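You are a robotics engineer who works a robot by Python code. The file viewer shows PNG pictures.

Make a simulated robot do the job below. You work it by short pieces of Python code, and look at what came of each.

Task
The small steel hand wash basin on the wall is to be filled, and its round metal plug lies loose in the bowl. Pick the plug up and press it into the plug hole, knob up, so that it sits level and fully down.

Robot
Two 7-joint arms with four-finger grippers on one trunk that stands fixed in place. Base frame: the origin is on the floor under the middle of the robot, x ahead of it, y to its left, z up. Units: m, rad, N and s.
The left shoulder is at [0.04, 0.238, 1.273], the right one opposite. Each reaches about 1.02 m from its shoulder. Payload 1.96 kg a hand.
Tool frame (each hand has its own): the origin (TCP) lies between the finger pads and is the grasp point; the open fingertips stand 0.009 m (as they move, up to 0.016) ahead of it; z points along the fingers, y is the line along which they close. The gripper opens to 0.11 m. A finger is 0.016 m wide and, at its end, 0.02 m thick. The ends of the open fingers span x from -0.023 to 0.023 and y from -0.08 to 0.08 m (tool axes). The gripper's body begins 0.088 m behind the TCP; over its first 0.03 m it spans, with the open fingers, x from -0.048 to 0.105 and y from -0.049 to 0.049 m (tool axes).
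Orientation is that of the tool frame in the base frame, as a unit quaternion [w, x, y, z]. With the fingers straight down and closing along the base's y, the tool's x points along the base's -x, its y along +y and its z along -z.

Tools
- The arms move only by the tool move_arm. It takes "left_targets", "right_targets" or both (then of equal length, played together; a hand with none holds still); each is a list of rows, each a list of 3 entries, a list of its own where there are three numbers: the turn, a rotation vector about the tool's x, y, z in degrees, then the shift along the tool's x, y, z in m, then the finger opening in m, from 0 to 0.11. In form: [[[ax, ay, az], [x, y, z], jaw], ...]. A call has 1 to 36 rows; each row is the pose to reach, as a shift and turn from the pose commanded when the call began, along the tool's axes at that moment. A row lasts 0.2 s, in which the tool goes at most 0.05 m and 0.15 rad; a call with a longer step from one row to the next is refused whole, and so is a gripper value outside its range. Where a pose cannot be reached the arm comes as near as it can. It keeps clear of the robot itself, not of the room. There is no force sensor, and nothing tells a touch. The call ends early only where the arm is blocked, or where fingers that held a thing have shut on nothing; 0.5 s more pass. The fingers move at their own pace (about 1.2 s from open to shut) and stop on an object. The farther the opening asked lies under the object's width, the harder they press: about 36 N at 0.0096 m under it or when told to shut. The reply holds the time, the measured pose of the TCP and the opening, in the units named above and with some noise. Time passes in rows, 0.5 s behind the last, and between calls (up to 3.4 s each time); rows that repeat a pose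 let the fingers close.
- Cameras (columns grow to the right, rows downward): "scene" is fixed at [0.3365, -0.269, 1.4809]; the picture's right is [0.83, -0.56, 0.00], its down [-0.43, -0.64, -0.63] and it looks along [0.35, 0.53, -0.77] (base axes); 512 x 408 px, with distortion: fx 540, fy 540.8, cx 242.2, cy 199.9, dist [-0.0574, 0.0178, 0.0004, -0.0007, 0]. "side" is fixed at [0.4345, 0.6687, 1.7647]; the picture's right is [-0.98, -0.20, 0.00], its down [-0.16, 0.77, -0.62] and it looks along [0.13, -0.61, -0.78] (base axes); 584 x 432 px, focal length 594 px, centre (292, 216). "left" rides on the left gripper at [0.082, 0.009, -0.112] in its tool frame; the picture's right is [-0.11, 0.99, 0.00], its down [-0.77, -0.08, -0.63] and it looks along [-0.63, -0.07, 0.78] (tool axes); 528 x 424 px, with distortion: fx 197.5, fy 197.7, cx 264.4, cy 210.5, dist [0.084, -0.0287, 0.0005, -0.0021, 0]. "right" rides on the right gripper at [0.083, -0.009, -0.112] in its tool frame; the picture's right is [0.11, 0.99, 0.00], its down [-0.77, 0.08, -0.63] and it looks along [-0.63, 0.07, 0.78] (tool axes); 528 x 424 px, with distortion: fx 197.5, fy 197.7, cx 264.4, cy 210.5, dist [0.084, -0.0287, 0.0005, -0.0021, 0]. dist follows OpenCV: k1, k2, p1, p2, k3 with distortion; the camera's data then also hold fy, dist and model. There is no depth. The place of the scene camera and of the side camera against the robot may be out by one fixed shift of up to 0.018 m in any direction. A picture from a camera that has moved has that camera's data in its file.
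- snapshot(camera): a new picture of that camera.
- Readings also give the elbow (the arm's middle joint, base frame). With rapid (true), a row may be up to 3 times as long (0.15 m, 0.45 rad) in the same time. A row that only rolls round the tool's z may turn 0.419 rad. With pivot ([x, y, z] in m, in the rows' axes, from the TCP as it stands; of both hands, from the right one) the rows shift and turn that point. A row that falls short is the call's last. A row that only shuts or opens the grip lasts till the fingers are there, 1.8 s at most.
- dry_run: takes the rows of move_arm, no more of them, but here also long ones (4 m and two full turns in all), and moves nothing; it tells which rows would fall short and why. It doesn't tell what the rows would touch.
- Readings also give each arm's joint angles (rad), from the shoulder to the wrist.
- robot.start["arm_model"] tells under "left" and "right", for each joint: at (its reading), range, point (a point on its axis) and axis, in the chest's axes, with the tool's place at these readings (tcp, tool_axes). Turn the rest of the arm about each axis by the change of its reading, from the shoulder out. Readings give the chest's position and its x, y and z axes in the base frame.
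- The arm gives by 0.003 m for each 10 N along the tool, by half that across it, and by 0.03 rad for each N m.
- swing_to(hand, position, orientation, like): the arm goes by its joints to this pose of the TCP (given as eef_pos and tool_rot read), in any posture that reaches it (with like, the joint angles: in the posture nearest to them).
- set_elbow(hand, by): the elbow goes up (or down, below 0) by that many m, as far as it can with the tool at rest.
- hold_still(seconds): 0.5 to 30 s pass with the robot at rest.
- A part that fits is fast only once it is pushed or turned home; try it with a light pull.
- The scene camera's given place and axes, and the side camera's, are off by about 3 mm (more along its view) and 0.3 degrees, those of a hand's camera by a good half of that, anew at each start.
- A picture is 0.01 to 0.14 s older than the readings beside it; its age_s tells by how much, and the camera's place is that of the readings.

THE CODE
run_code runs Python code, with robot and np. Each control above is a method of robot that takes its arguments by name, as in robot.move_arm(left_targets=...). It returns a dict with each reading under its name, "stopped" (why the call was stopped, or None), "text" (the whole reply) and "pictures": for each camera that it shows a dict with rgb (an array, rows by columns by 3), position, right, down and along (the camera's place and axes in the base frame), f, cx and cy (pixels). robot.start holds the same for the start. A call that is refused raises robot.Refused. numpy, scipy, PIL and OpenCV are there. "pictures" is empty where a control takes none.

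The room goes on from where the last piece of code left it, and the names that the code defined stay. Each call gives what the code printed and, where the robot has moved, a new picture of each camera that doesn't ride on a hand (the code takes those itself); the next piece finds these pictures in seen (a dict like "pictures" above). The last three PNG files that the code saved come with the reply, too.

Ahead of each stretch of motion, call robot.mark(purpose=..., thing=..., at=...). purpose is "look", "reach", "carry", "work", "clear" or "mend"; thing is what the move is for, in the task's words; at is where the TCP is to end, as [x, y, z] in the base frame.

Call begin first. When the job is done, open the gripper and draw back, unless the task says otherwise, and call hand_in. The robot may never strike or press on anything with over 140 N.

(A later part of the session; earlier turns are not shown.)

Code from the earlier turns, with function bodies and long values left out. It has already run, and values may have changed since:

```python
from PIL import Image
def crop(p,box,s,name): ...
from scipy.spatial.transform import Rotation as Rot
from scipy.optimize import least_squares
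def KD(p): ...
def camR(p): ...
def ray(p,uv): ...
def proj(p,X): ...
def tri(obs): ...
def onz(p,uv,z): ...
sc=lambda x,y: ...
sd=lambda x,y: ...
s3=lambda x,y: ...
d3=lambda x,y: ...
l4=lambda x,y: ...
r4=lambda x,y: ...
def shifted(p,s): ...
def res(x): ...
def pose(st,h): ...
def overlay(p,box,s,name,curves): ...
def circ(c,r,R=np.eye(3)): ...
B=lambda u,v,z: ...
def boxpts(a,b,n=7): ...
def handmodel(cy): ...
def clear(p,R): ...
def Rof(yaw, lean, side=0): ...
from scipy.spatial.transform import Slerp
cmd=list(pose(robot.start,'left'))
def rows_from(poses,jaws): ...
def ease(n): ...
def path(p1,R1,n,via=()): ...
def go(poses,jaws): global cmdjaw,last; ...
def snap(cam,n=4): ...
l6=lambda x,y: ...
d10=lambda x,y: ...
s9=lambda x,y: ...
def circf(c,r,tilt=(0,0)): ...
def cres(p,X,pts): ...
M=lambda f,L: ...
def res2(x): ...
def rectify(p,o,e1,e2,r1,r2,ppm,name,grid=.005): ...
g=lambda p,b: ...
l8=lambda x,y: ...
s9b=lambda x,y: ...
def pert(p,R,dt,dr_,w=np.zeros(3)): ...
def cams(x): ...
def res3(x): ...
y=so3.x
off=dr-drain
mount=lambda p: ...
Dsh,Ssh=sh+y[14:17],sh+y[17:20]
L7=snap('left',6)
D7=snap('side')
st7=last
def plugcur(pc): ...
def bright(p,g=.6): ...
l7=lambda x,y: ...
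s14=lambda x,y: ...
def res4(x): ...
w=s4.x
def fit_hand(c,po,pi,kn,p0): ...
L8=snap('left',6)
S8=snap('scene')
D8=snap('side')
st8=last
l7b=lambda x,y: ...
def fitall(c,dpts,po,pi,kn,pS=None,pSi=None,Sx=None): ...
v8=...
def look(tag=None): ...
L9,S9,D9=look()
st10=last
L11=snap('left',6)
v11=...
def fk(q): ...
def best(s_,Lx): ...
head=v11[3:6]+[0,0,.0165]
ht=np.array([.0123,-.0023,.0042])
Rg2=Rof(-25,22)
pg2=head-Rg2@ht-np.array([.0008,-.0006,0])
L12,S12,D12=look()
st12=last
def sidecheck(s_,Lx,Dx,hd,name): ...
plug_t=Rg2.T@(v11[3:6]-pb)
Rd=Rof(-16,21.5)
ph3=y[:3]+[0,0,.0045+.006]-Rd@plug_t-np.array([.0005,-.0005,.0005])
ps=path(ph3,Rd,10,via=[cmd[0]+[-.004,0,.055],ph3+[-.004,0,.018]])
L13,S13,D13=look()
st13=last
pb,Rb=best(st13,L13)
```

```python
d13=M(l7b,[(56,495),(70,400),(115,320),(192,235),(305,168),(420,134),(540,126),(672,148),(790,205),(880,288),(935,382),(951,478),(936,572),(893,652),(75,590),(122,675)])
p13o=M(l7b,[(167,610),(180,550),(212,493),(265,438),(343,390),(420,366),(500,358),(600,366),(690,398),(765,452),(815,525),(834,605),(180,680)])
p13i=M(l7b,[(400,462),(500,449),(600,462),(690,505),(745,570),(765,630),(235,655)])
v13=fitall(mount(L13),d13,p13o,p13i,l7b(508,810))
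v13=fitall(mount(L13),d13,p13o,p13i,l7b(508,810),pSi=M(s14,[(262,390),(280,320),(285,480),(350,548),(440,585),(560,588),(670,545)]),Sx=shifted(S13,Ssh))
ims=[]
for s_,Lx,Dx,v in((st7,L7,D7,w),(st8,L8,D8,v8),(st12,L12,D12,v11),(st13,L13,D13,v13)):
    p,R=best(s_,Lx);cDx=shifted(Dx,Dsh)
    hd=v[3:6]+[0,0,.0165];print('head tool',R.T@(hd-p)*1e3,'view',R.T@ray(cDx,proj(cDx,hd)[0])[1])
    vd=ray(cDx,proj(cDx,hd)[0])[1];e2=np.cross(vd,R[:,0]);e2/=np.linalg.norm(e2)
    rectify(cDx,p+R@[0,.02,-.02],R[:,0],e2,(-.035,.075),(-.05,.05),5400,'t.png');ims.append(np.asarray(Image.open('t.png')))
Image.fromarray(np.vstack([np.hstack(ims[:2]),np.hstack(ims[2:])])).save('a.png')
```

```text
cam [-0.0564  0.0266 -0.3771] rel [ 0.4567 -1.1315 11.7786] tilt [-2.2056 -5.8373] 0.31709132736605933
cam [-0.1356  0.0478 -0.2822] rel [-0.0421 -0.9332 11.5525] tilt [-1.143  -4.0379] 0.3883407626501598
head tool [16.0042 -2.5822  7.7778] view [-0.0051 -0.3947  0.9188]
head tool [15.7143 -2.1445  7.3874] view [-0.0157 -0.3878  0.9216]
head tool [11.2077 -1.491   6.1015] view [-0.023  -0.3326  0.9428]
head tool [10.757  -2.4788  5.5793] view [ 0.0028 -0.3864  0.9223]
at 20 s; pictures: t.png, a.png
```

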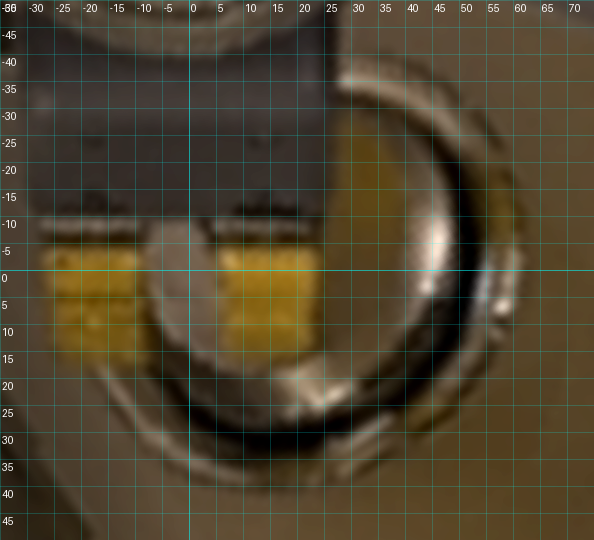

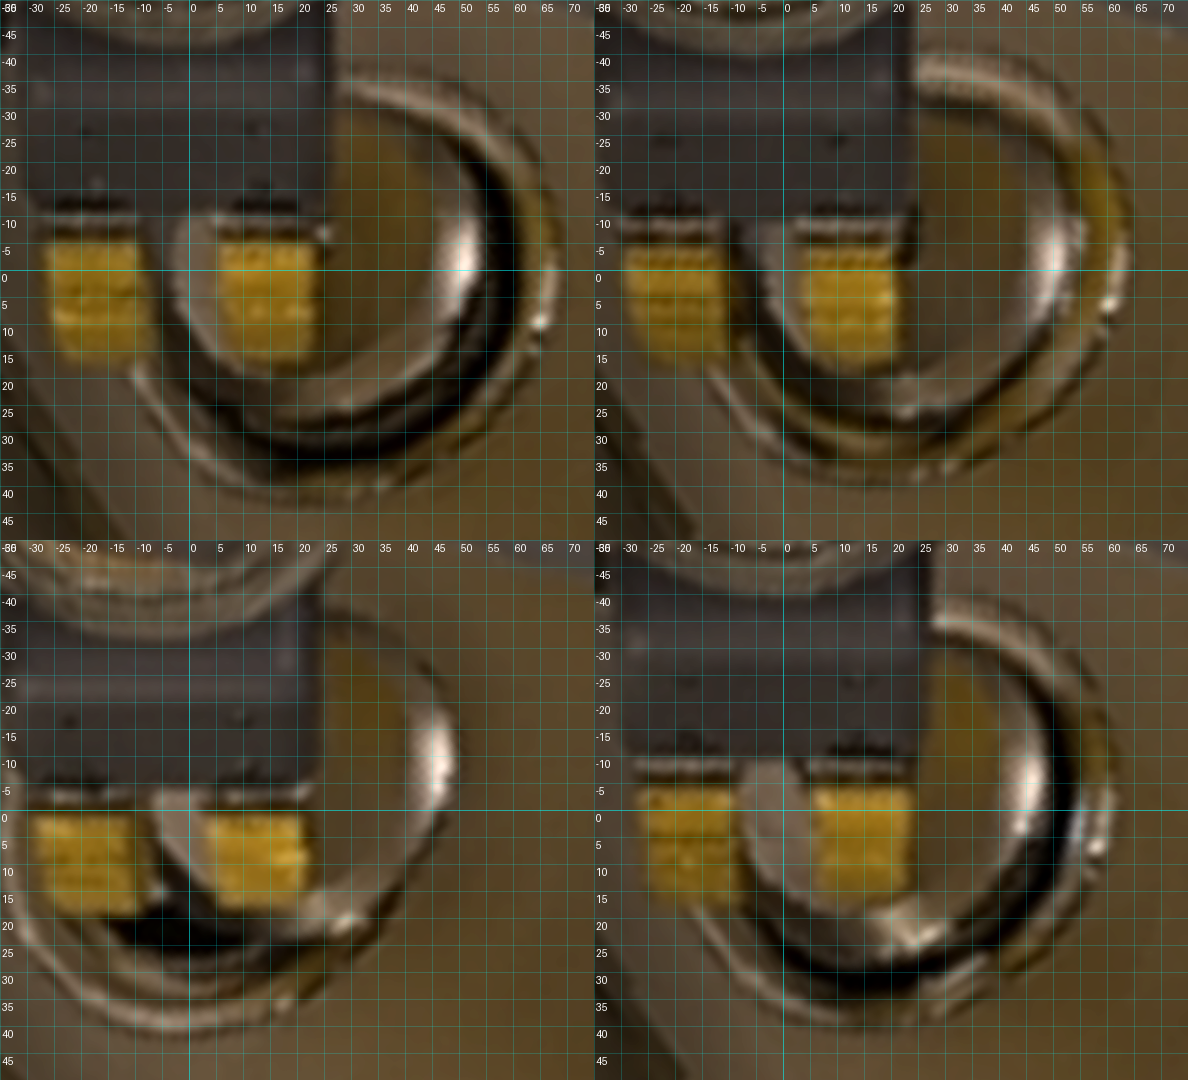

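```python
Rd2=Rof(-16,20.5);hz=Rd2[:,2]*[1,1,0];hz/=np.linalg.norm(hz)
pn=cmd[0]+cmd[1]@plug_t+[.0003,.0007,-.007]-Rd2@plug_t   # just touching
pp=pn+[0,0,-.015]+hz*.0025
sl=Slerp([0,1],Rot.from_matrix([cmd[1],Rd2]));c0=cmd[0].copy()
ps=[(c0+(pn-c0)*[a,a,b],sl(a).as_matrix()) for a,b in((.4,.2),(.85,.58),(1,1))]+[(pn+(pp-pn)*t,Rd2) for t in(.22,.47,.72,.92,1)]
print(pn,pp,clear(pp-off,Rd2))
robot.mark(purpose='work',thing='plug',at=pp.tolist())
go(ps,.012)
L14,S14,D14=look();st14=last;print((best(st14,L14)[0]-cmd[0])*1e3)
```

```text
[0.6912 0.1443 0.7802] [0.6936 0.1436 0.7652] (np.float64(0.01880412749583174), np.float64(0.02293789435262857))
stopped None meas [0.6919 0.1415 0.7744] err mm [-1.6759 -2.063   9.248 ] rot err deg [ 0.2405 -0.0192 -0.201 ] jaw 0.0264 elbow [0.3443, 0.3738, 0.9768]
[-1.807  -0.5829  9.4072]
at 22 s; pictures: scene, side, a.png, b.png, c.png
```

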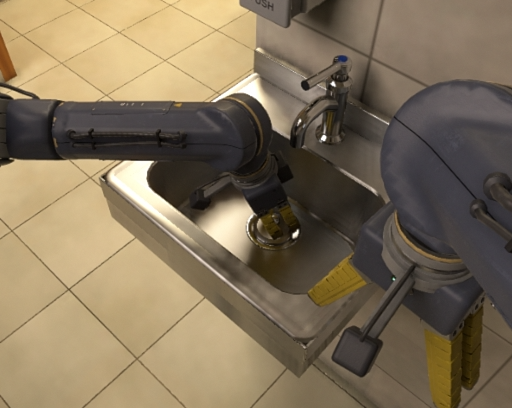

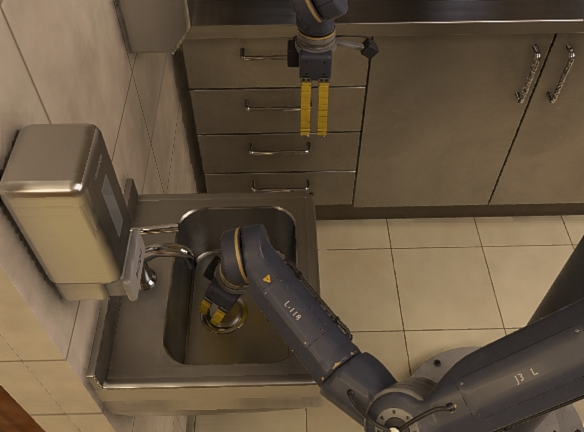

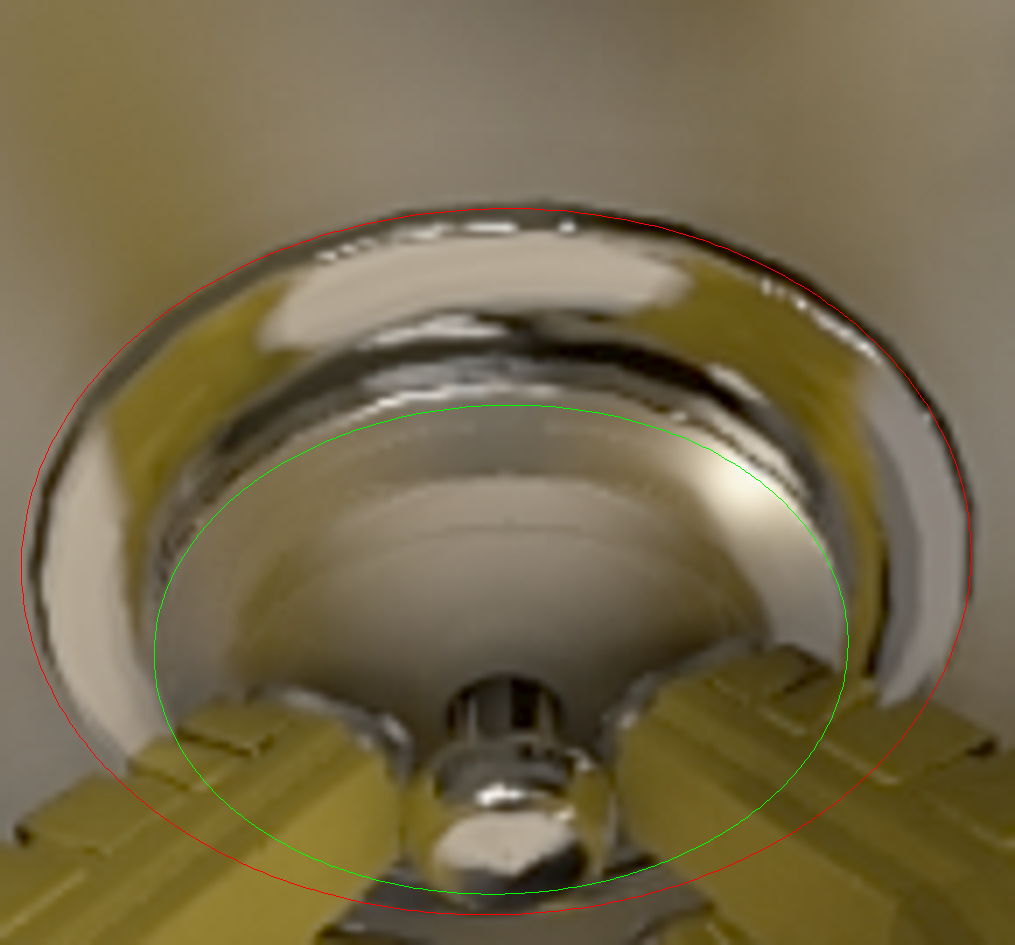

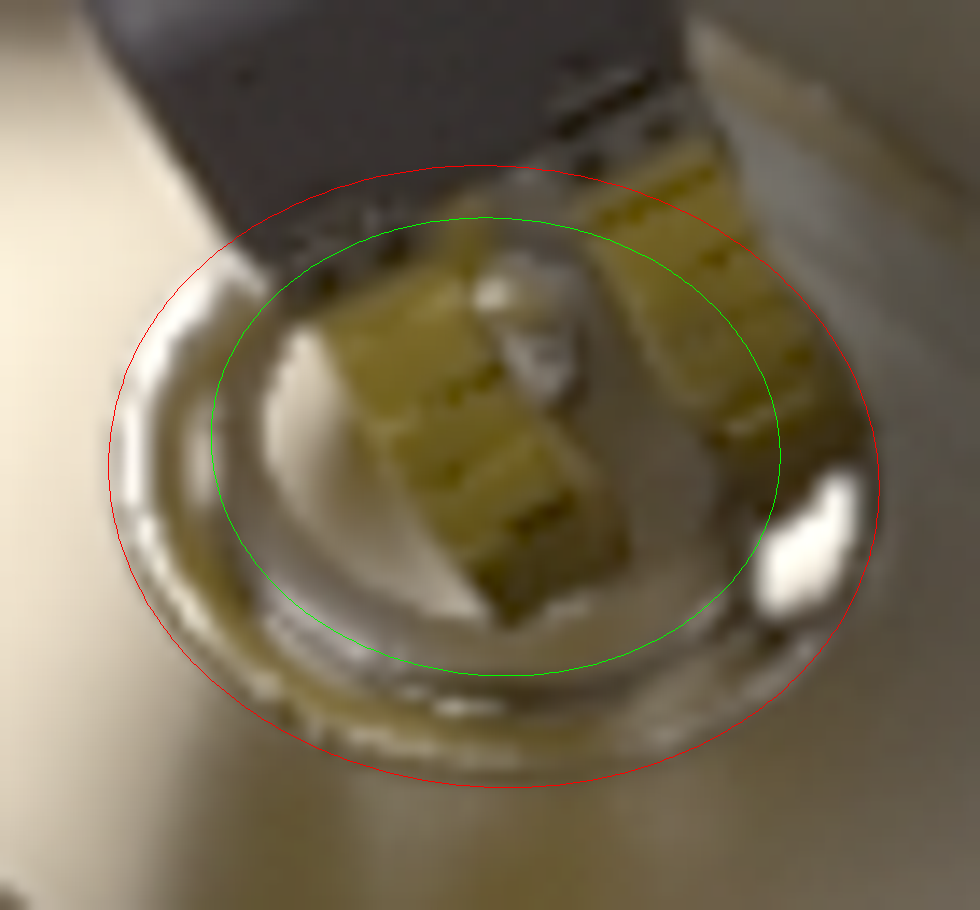

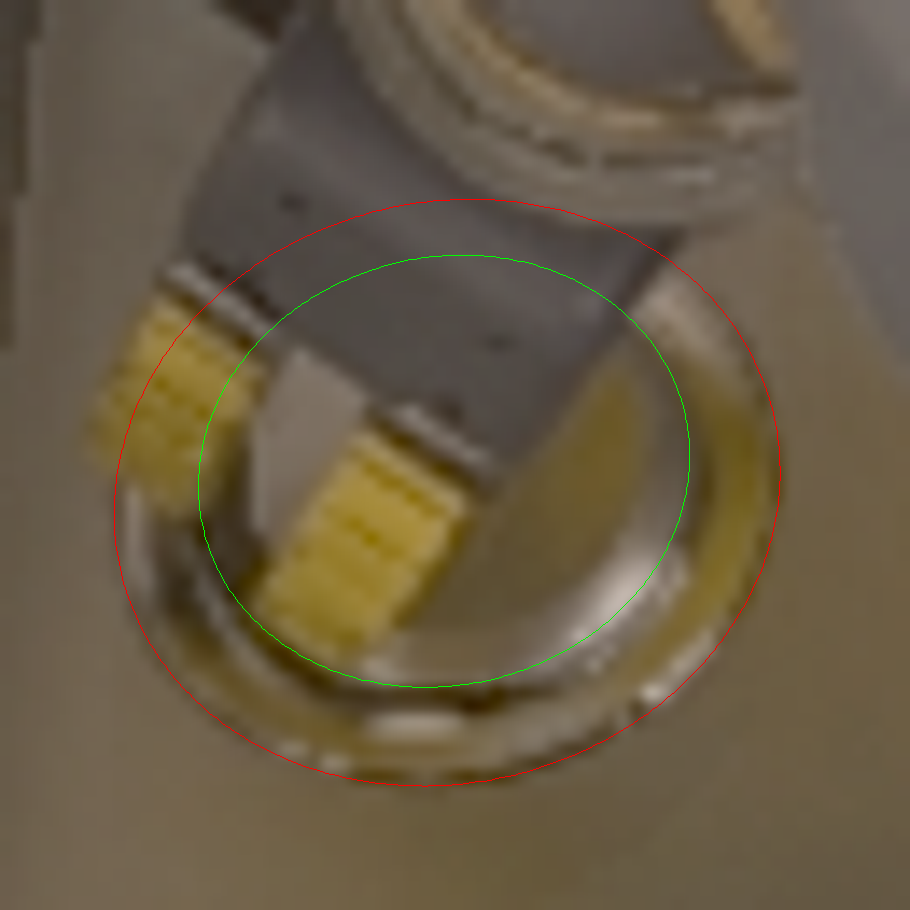

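```python
d14=M(l7b,[(28,575),(45,480),(95,398),(180,310),(300,242),(420,208),(540,200),(680,222),(800,278),(897,362),(958,455),(976,552),(960,645),(45,670),(95,755)])
p14o=M(l7b,[(157,630),(172,570),(205,513),(260,458),(340,410),(420,387),(500,379),(600,387),(695,420),(772,474),(825,548),(845,628),(170,705)])
p14i=M(l7b,[(400,486),(500,473),(600,486),(692,528),(750,595),(770,640),(225,675)])
v14=fitall(mount(L14),d14,p14o,p14i,l7b(508,852),pSi=M(s14,[(263,420),(285,345),(282,505),(345,575),(440,615),(560,620),(670,575)]),Sx=shifted(S14,Ssh))
pu=pn+[0,0,.0025]
ps=[(pp+(pn-pp)*t,Rd2) for t in(.12,.35,.6,.83,1)]+[(pn+[0,0,.0017],Rd2),(pu,Rd2)]
robot.mark(purpose='work',thing='plug',at=pu.tolist())
go(ps,.012)
L15,S15,D15=look();st15=last;print((best(st15,L15)[0]-cmd[0])*1e3)
```

```text
cam [-0.1546 -0.5586  0.2532] rel [ 0.0178 -0.5357  5.0022] tilt [-0.9593 -6.0347] 0.5009154349638025
stopped None meas [0.6927 0.1434 0.7838] err mm [ 1.5273 -0.8521  1.148 ] rot err deg [ 0.2405 -0.0192 -0.201 ] jaw 0.0183 elbow [0.344, 0.3755, 0.9801]
[ 0.3299 -0.5983  1.4848]
at 24 s; pictures: scene, side, a.png, b.png, c.png
```

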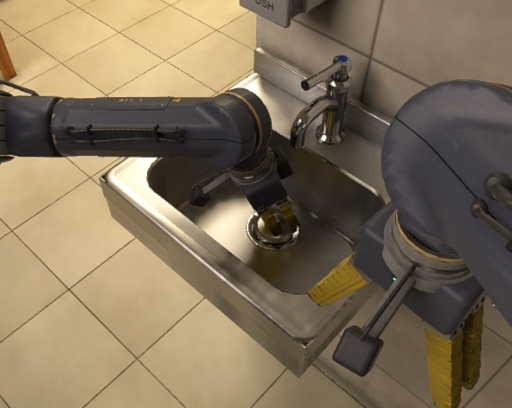

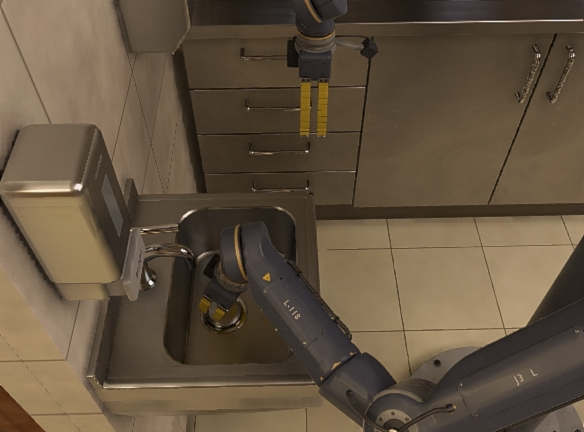

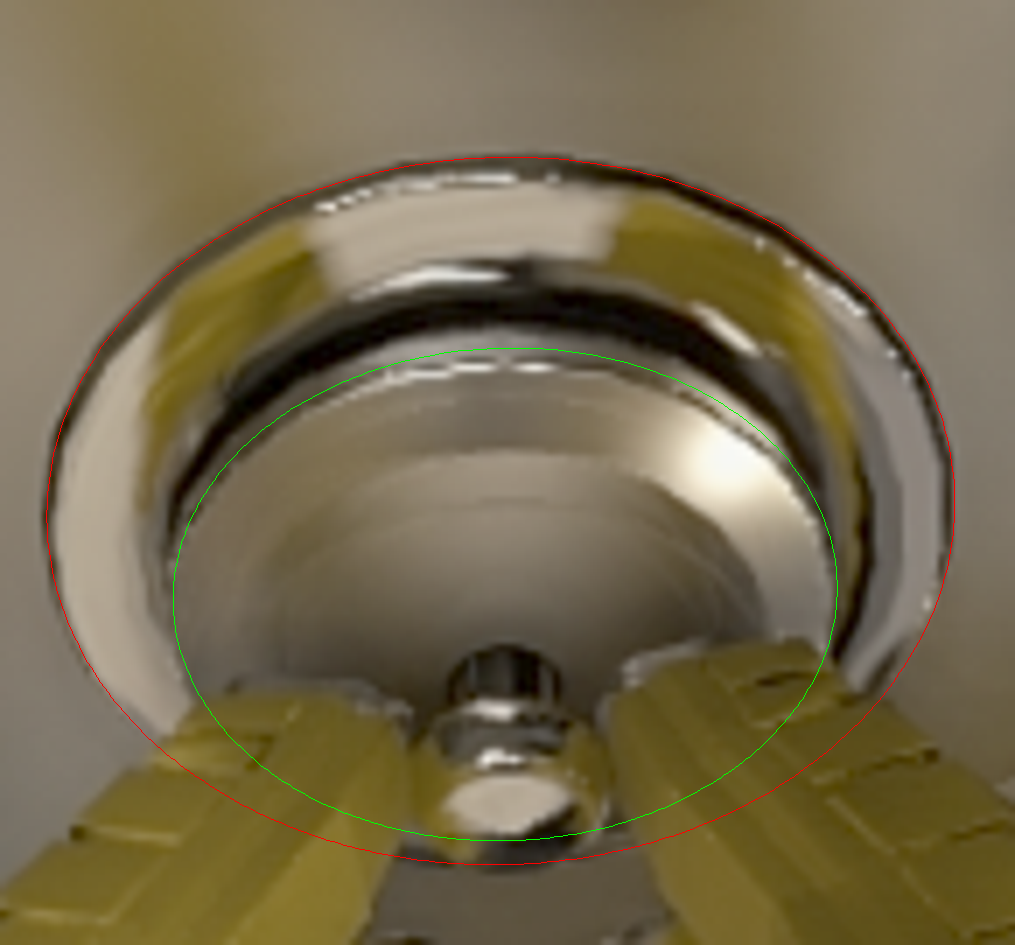

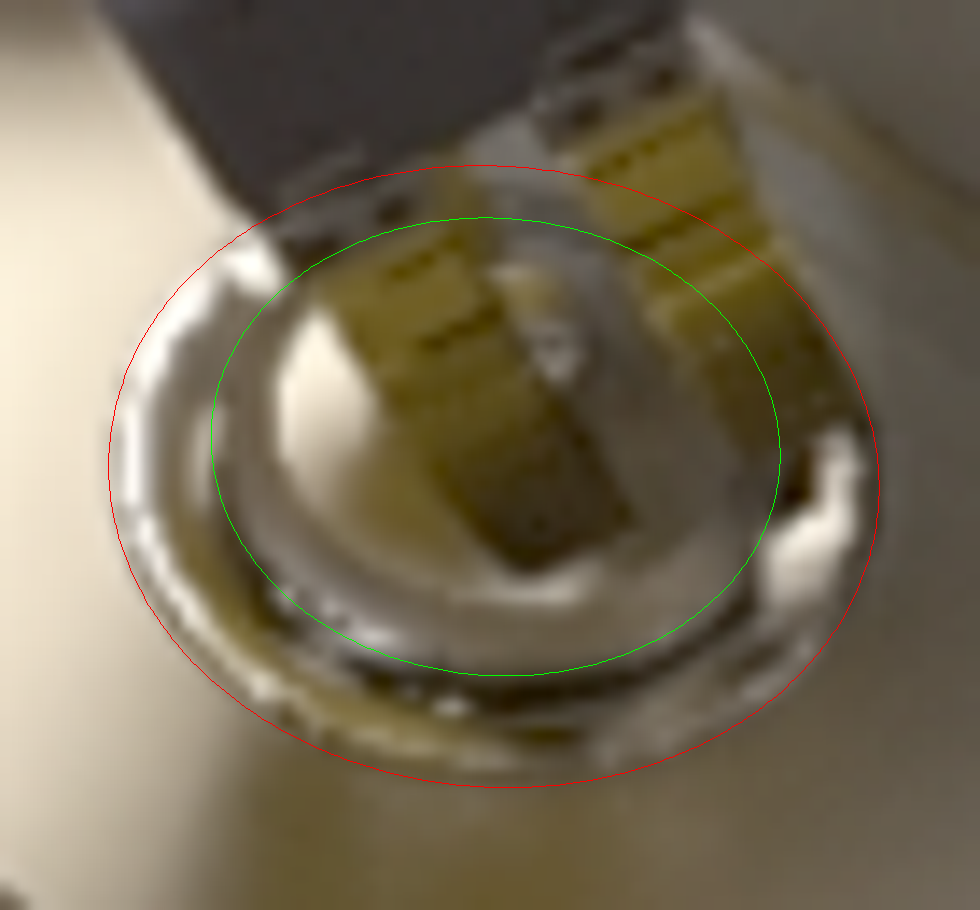

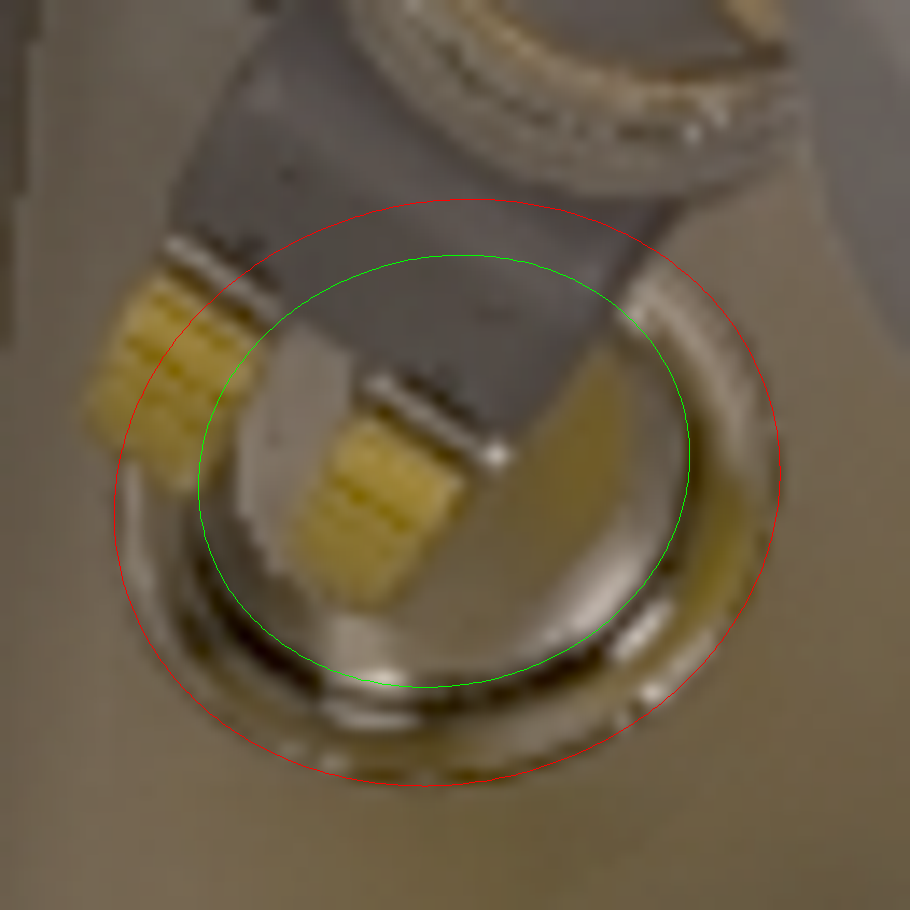

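```python
d15=M(l7b,[(46,520),(62,425),(110,345),(188,262),(303,194),(420,160),(540,152),(672,173),(790,228),(882,312),(938,405),(955,500),(940,595),(897,672),(65,615),(112,698)])
v15=fitall(mount(L15),d15,p13o,p13i,l7b(508,810),pSi=M(s14,[(276,400),(296,335),(298,490),(360,558),(450,598),(560,604)]),Sx=shifted(S15,Ssh))
from scipy.ndimage import map_coordinates, gaussian_filter
def gray(p): return (p['rgb'].astype(float)/255).mean(2)**.6
def shift_est(A,Bq,c,angs,r0,r1):
    pts=np.array([y[:3]+[r*np.cos(a),r*np.sin(a),.0075] for a in np.radians(angs) for r in np.linspace(r0,r1,6)]);uv=proj(c,pts)
    a=gaussian_filter(gray(A),.6);b=gaussian_filter(gray(Bq),.6)
    va=map_coordinates(a,[uv[:,1],uv[:,0]],order=3)
    f=lambda x:(1+x[2])*map_coordinates(b,[uv[:,1]+x[1],uv[:,0]+x[0]],order=3)+x[3]-va
    s=least_squares(f,np.zeros(4)+1e-3,loss='soft_l1',f_scale=.02);return s.x[:2].round(2),np.std(s.fun).round(3)
cS=shifted(S14,Ssh);cD=shifted(D14,Dsh)
for n,Sx,Dx in(('8',S8,D8),('9',S9,D9),('15',S15,D15),('13',S13,D13)):
    print(n,'scene px',shift_est(S14,Sx,cS,np.arange(130,215,4),.024,.031),'side px',shift_est(D14,Dx,cD,np.r_[np.arange(100,200,4),np.arange(-5,25,4)],.024,.031))
row=lambda L,b,s:np.hstack([np.asarray(Image.fromarray(bright(q)['rgb']).crop(b).resize(((b[2]-b[0])*s,(b[3]-b[1])*s),Image.NEAREST)) for q in L])
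Image.fromarray(np.vstack([row((S8,S9,S14),(243,203,303,253),7),row((D8,D9,D14),(194,288,254,338),7)])).save('a.png')
```

```text
cam [ 0.0175 -0.1124  0.32  ] rel [ 0.6327 -0.8724  7.8445] tilt [-1.6226 -4.8147] 0.3377889436787806
8 scene px (array([0.02, 0.16]), np.float64(0.038)) side px (array([0.09, 0.29]), np.float64(0.037))
9 scene px (array([-0.15,  0.07]), np.float64(0.038)) side px (array([0.18, 0.25]), np.float64(0.037))
15 scene px (array([ 0.69, -1.01]), np.float64(0.044)) side px (array([-0.98,  0.02]), np.float64(0.02))
13 scene px (array([-0.11, -2.43]), np.float64(0.049)) side px (array([-0.76, -1.47]), np.float64(0.016))
at 24 s; pictures: a.png
```

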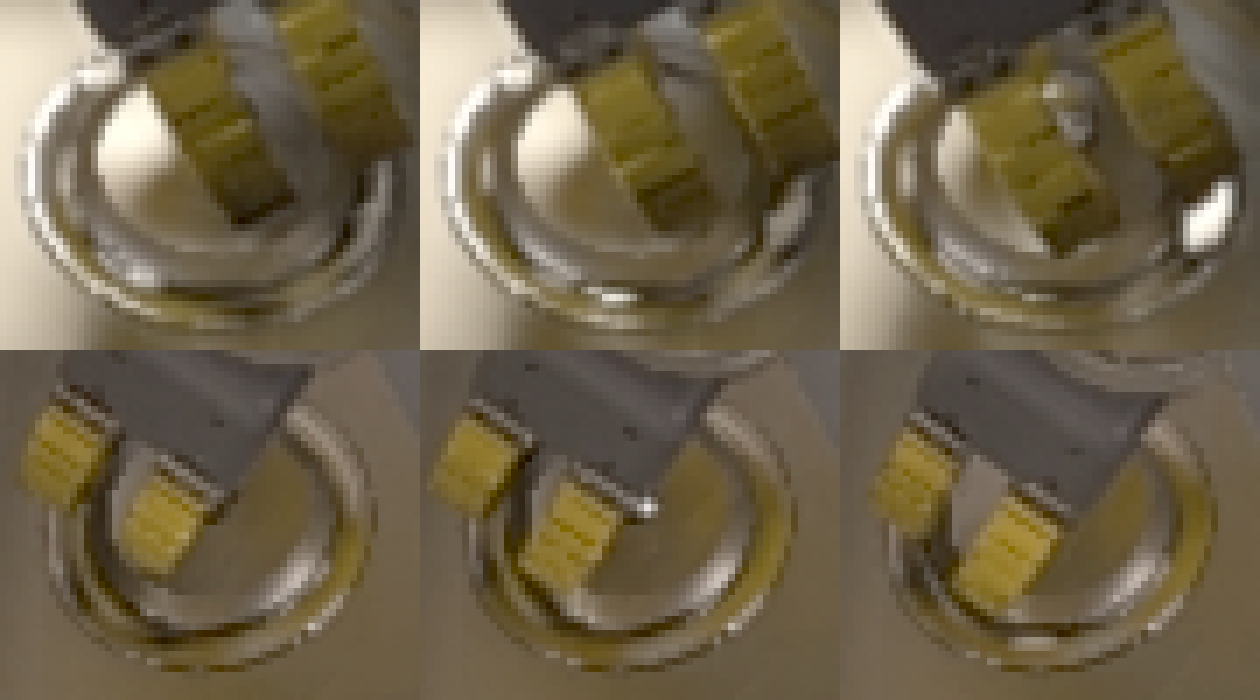

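```python
pn2=pn+[-.0002,.0005,-.0003]
top=pn2-Rd2[:,2]*.034
c0=cmd[0].copy()
dirp=(pp-pn)/.015
ps=[(c0+(top-c0)*[t*t**.3,t*t**.3,t],Rd2) for t in(.12,.45,.82,1)]
ps+=[(pn2+(top-pn2)*[a,a,b],Rd2) for a,b in((.78,.85),(.35,.55),(.05,.28),(0,.1))]+[(pn2+dirp*d,Rd2) for d in(.001,.005,.007)]
print([np.round(clear(p-off+R@[-.002,0,0],R),3) for p,R in ps])
robot.mark(purpose='work',thing='plug',at=ps[-1][0].tolist())
go(ps,.012)
L16,S16,D16=look();st16=last;print((best(st16,L16)[0]-cmd[0])*1e3)
def cmpS(Sx,Dx): print('scene px',shift_est(S14,Sx,cS,np.arange(130,215,4),.024,.031),'side px',shift_est(D14,Dx,cD,np.r_[np.arange(100,200,4),np.arange(-5,25,4)],.024,.031))
cmpS(S16,D16)
```

```text
[array([0.012, 0.022]), array([0.013, 0.019]), array([0.014, 0.018]), array([0.017, 0.018]), array([0.014, 0.018]), array([0.012, 0.019]), array([0.012, 0.022]), array([0.013, 0.022]), array([0.014, 0.022]), array([0.015, 0.023]), array([0.016, 0.023])]
stopped None meas [0.6927 0.146  0.7793] err mm [0.6058 1.5695 6.448 ] rot err deg [0.2028 0.0066 0.0381] jaw 0.0211 elbow [0.3408, 0.375, 0.9765]
[0.567  1.155  5.8016]
scene px (array([-0.09, -1.07]), np.float64(0.035)) side px (array([-0.97,  1.35]), np.float64(0.013))
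at 27 s; pictures: scene, side, a.png, b.png, c.png
```

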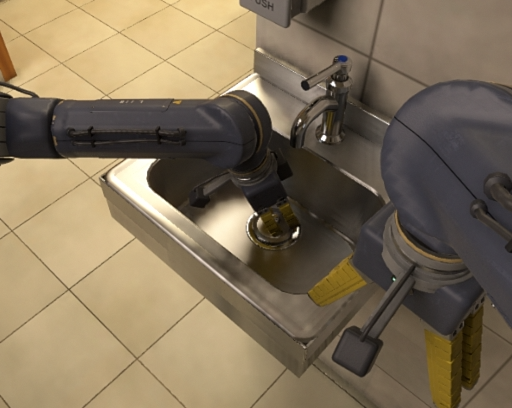

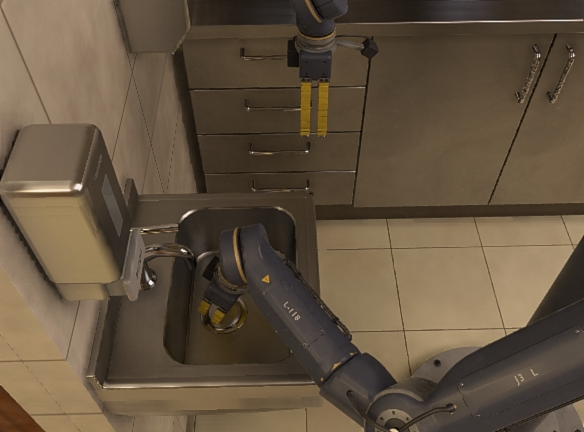

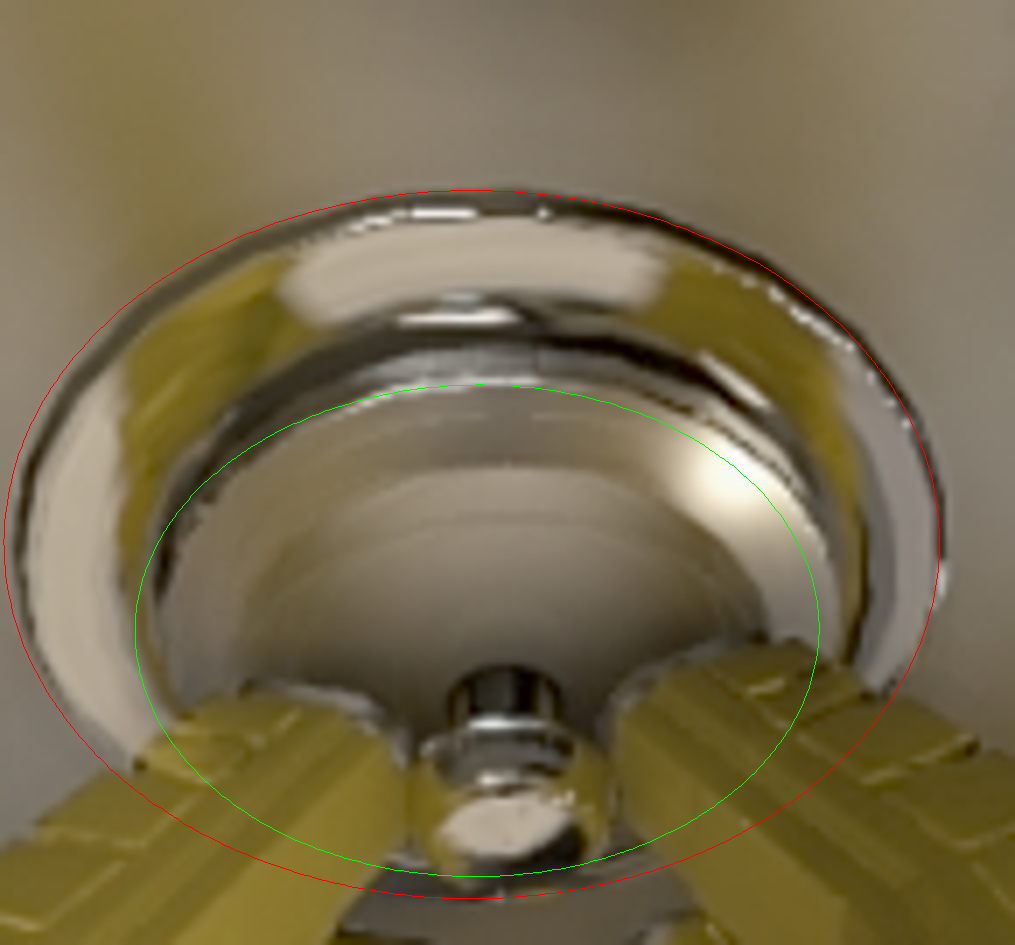

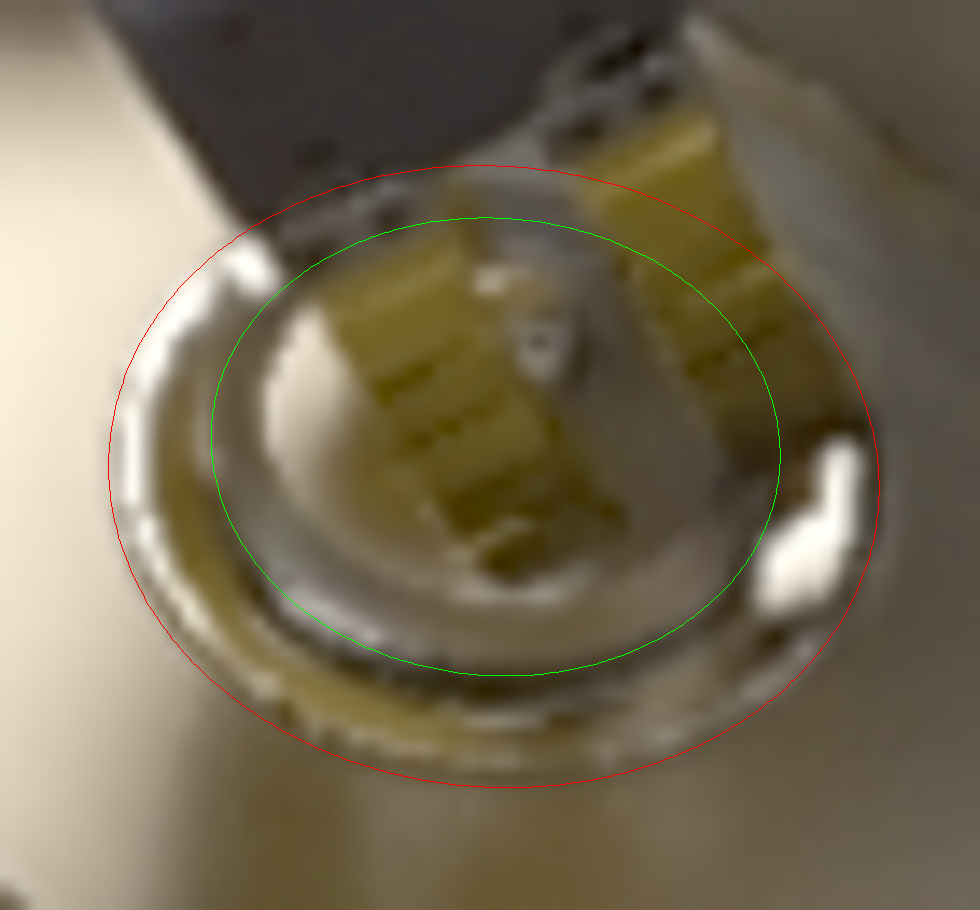

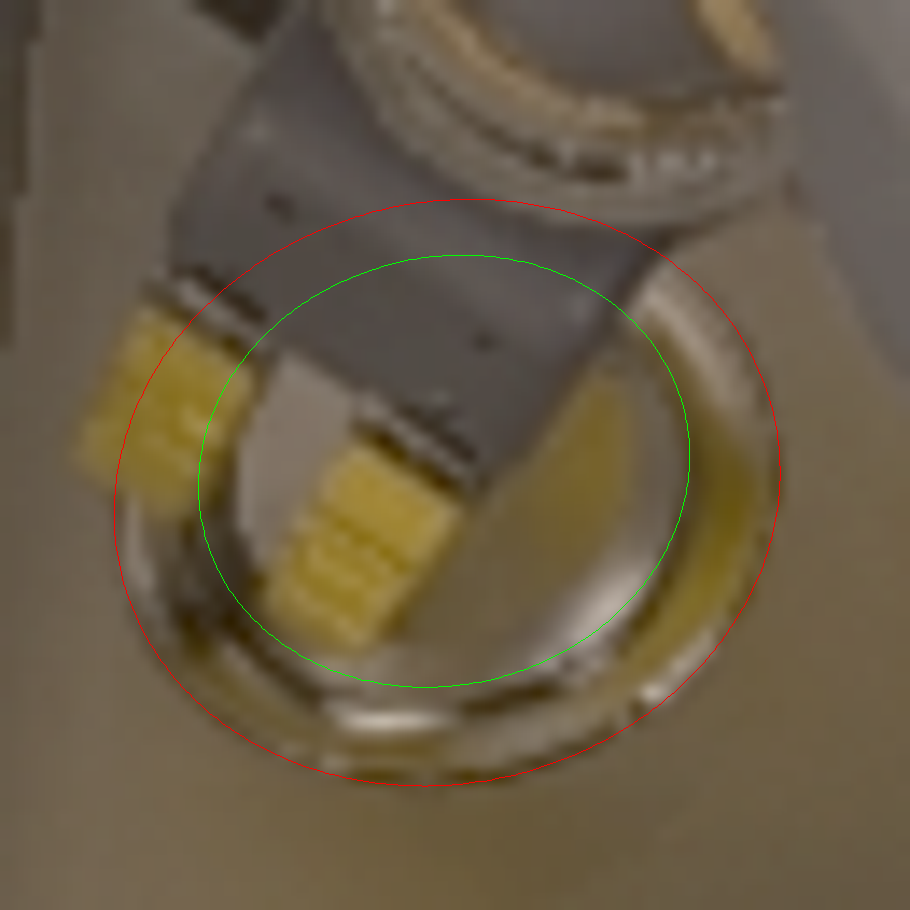

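```python
d16=M(l7b,[(13,555),(30,460),(80,378),(162,295),(280,230),(400,196),(520,187),(655,207),(775,262),(870,345),(928,437),(947,532),(933,625),(33,650),(82,735)])
p16o=M(l7b,[(162,622),(176,562),(208,505),(262,452),(342,403),(420,380),(500,372),(600,380),(692,412),(768,466),(820,540),(838,620),(175,695)])
p16i=M(l7b,[(400,477),(500,464),(600,477),(692,520),(748,586),(767,635),(230,665)])
v16=fitall(mount(L16),d16,p16o,p16i,l7b(508,833),pSi=M(s14,[(263,405),(285,330),(282,490),(345,560),(440,598),(560,603)]),Sx=shifted(S16,Ssh))
pn3=pn2+[-.0011,-.0019,0]
ps=path(pn3+dirp*.0015,Rd2,3)
robot.mark(purpose='work',thing='plug',at=ps[-1][0].tolist())
go(ps,.012)
L17,S17,D17=look();st17=last;print((best(st17,L17)[0]-cmd[0])*1e3);cmpS(S17,D17)
```

```text
cam [-0.5284 -0.8466  0.2828] rel [0.9472 1.0483 5.588 ] tilt [-1.3362 -5.4712] 0.4348248834049395
stopped None meas [0.6906 0.1427 0.7818] err mm [ 0.4869 -0.0832  3.448 ] rot err deg [ 0.0929 -0.1124 -0.1066] jaw 0.0189 elbow [0.3416, 0.372, 0.9756]
[ 0.4148 -0.3219  3.1383]
scene px (array([0.58, 0.26]), np.float64(0.042)) side px (array([-0.16, -0.29]), np.float64(0.021))
at 28 s; pictures: scene, side, a.png, b.png, c.png
```

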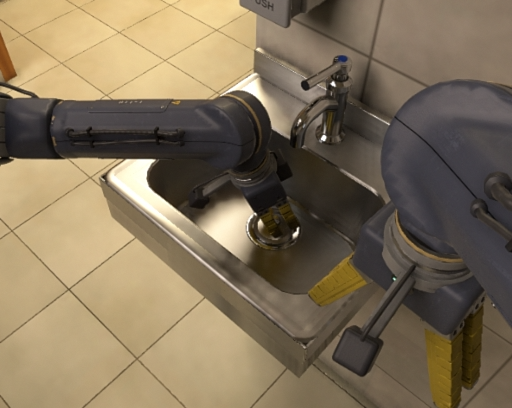

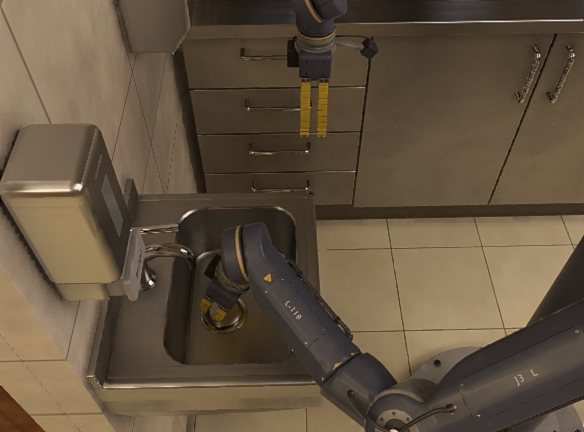

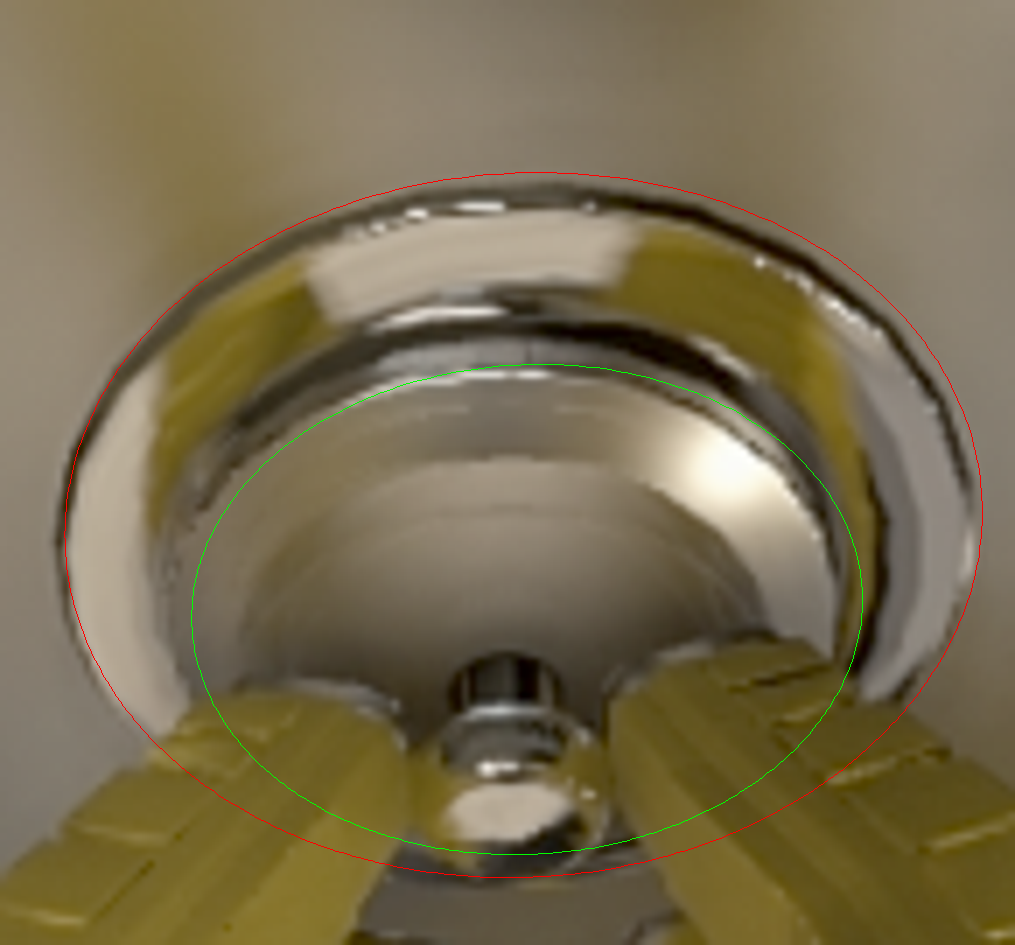

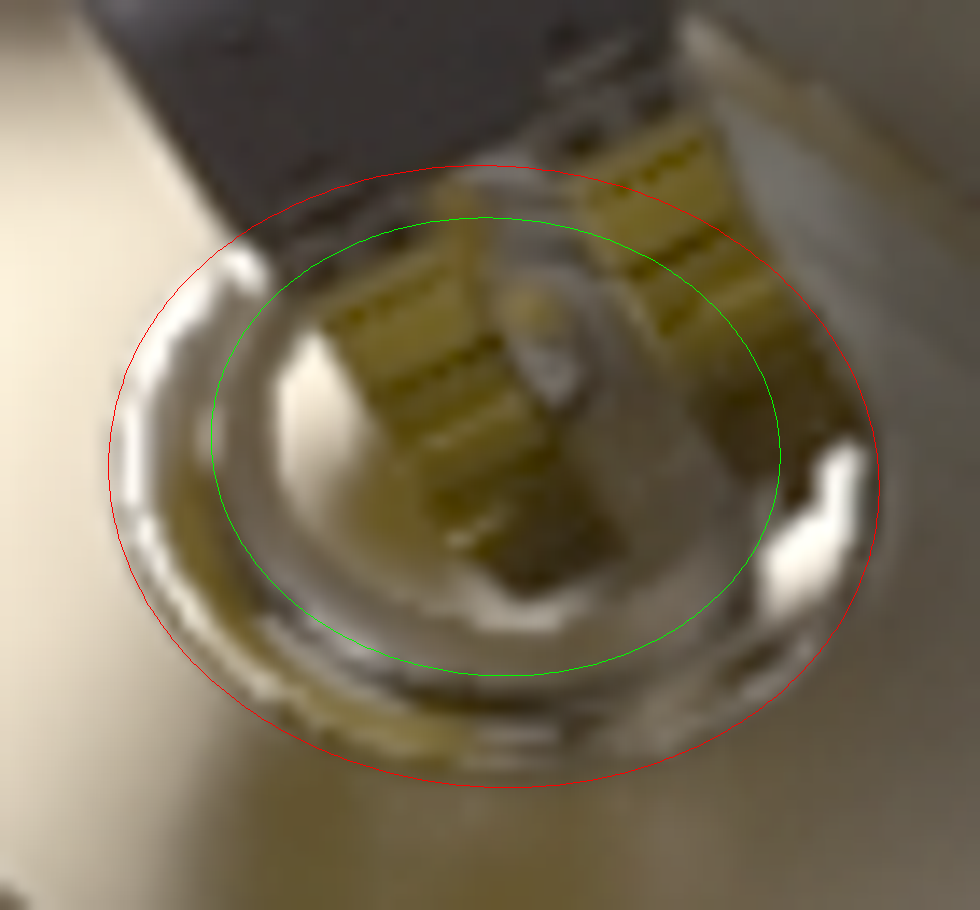

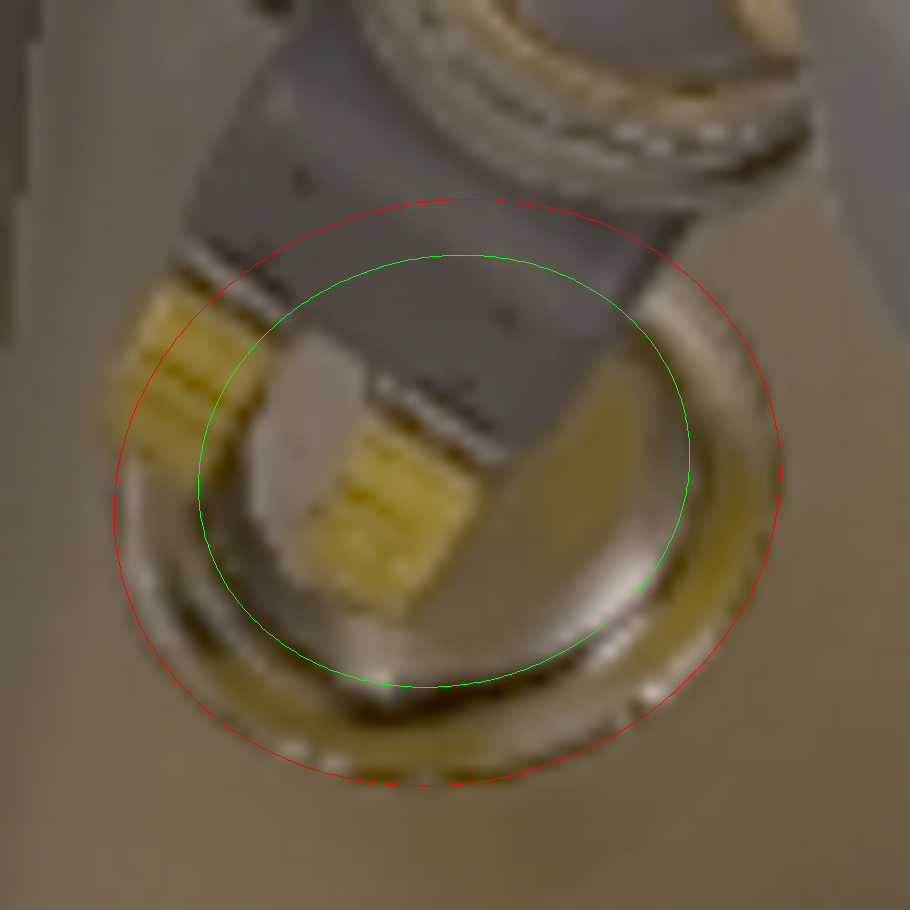

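```python
pn4=pn3+[0,.0009,0]
ps=[(pn4+dirp*d,Rd2) for d in(.0018,.005,.01,.015,.019,.022,.023)]
print(clear(ps[-1][0]-off+[0,0,.012],Rd2))
robot.mark(purpose='work',thing='plug',at=ps[-1][0].tolist())
go(ps,.012)
L18,S18,D18=look();st18=last;print((best(st18,L18)[0]-cmd[0])*1e3);cmpS(S18,D18)
```

```text
(np.float64(0.017213578022462935), np.float64(0.022724897350755103))
stopped None meas [0.6942 0.1413 0.7733] err mm [ 0.6424 -1.3955 16.448 ] rot err deg [-0.1305 -0.081  -0.147 ] jaw 0.0259 elbow [0.3428, 0.3708, 0.9733]
[-0.2877 -1.6076 15.7625]
scene px (array([0.76, 0.55]), np.float64(0.039)) side px (array([-0.07, -0.29]), np.float64(0.021))
at 30 s; pictures: scene, side, a.png, b.png, c.png
```

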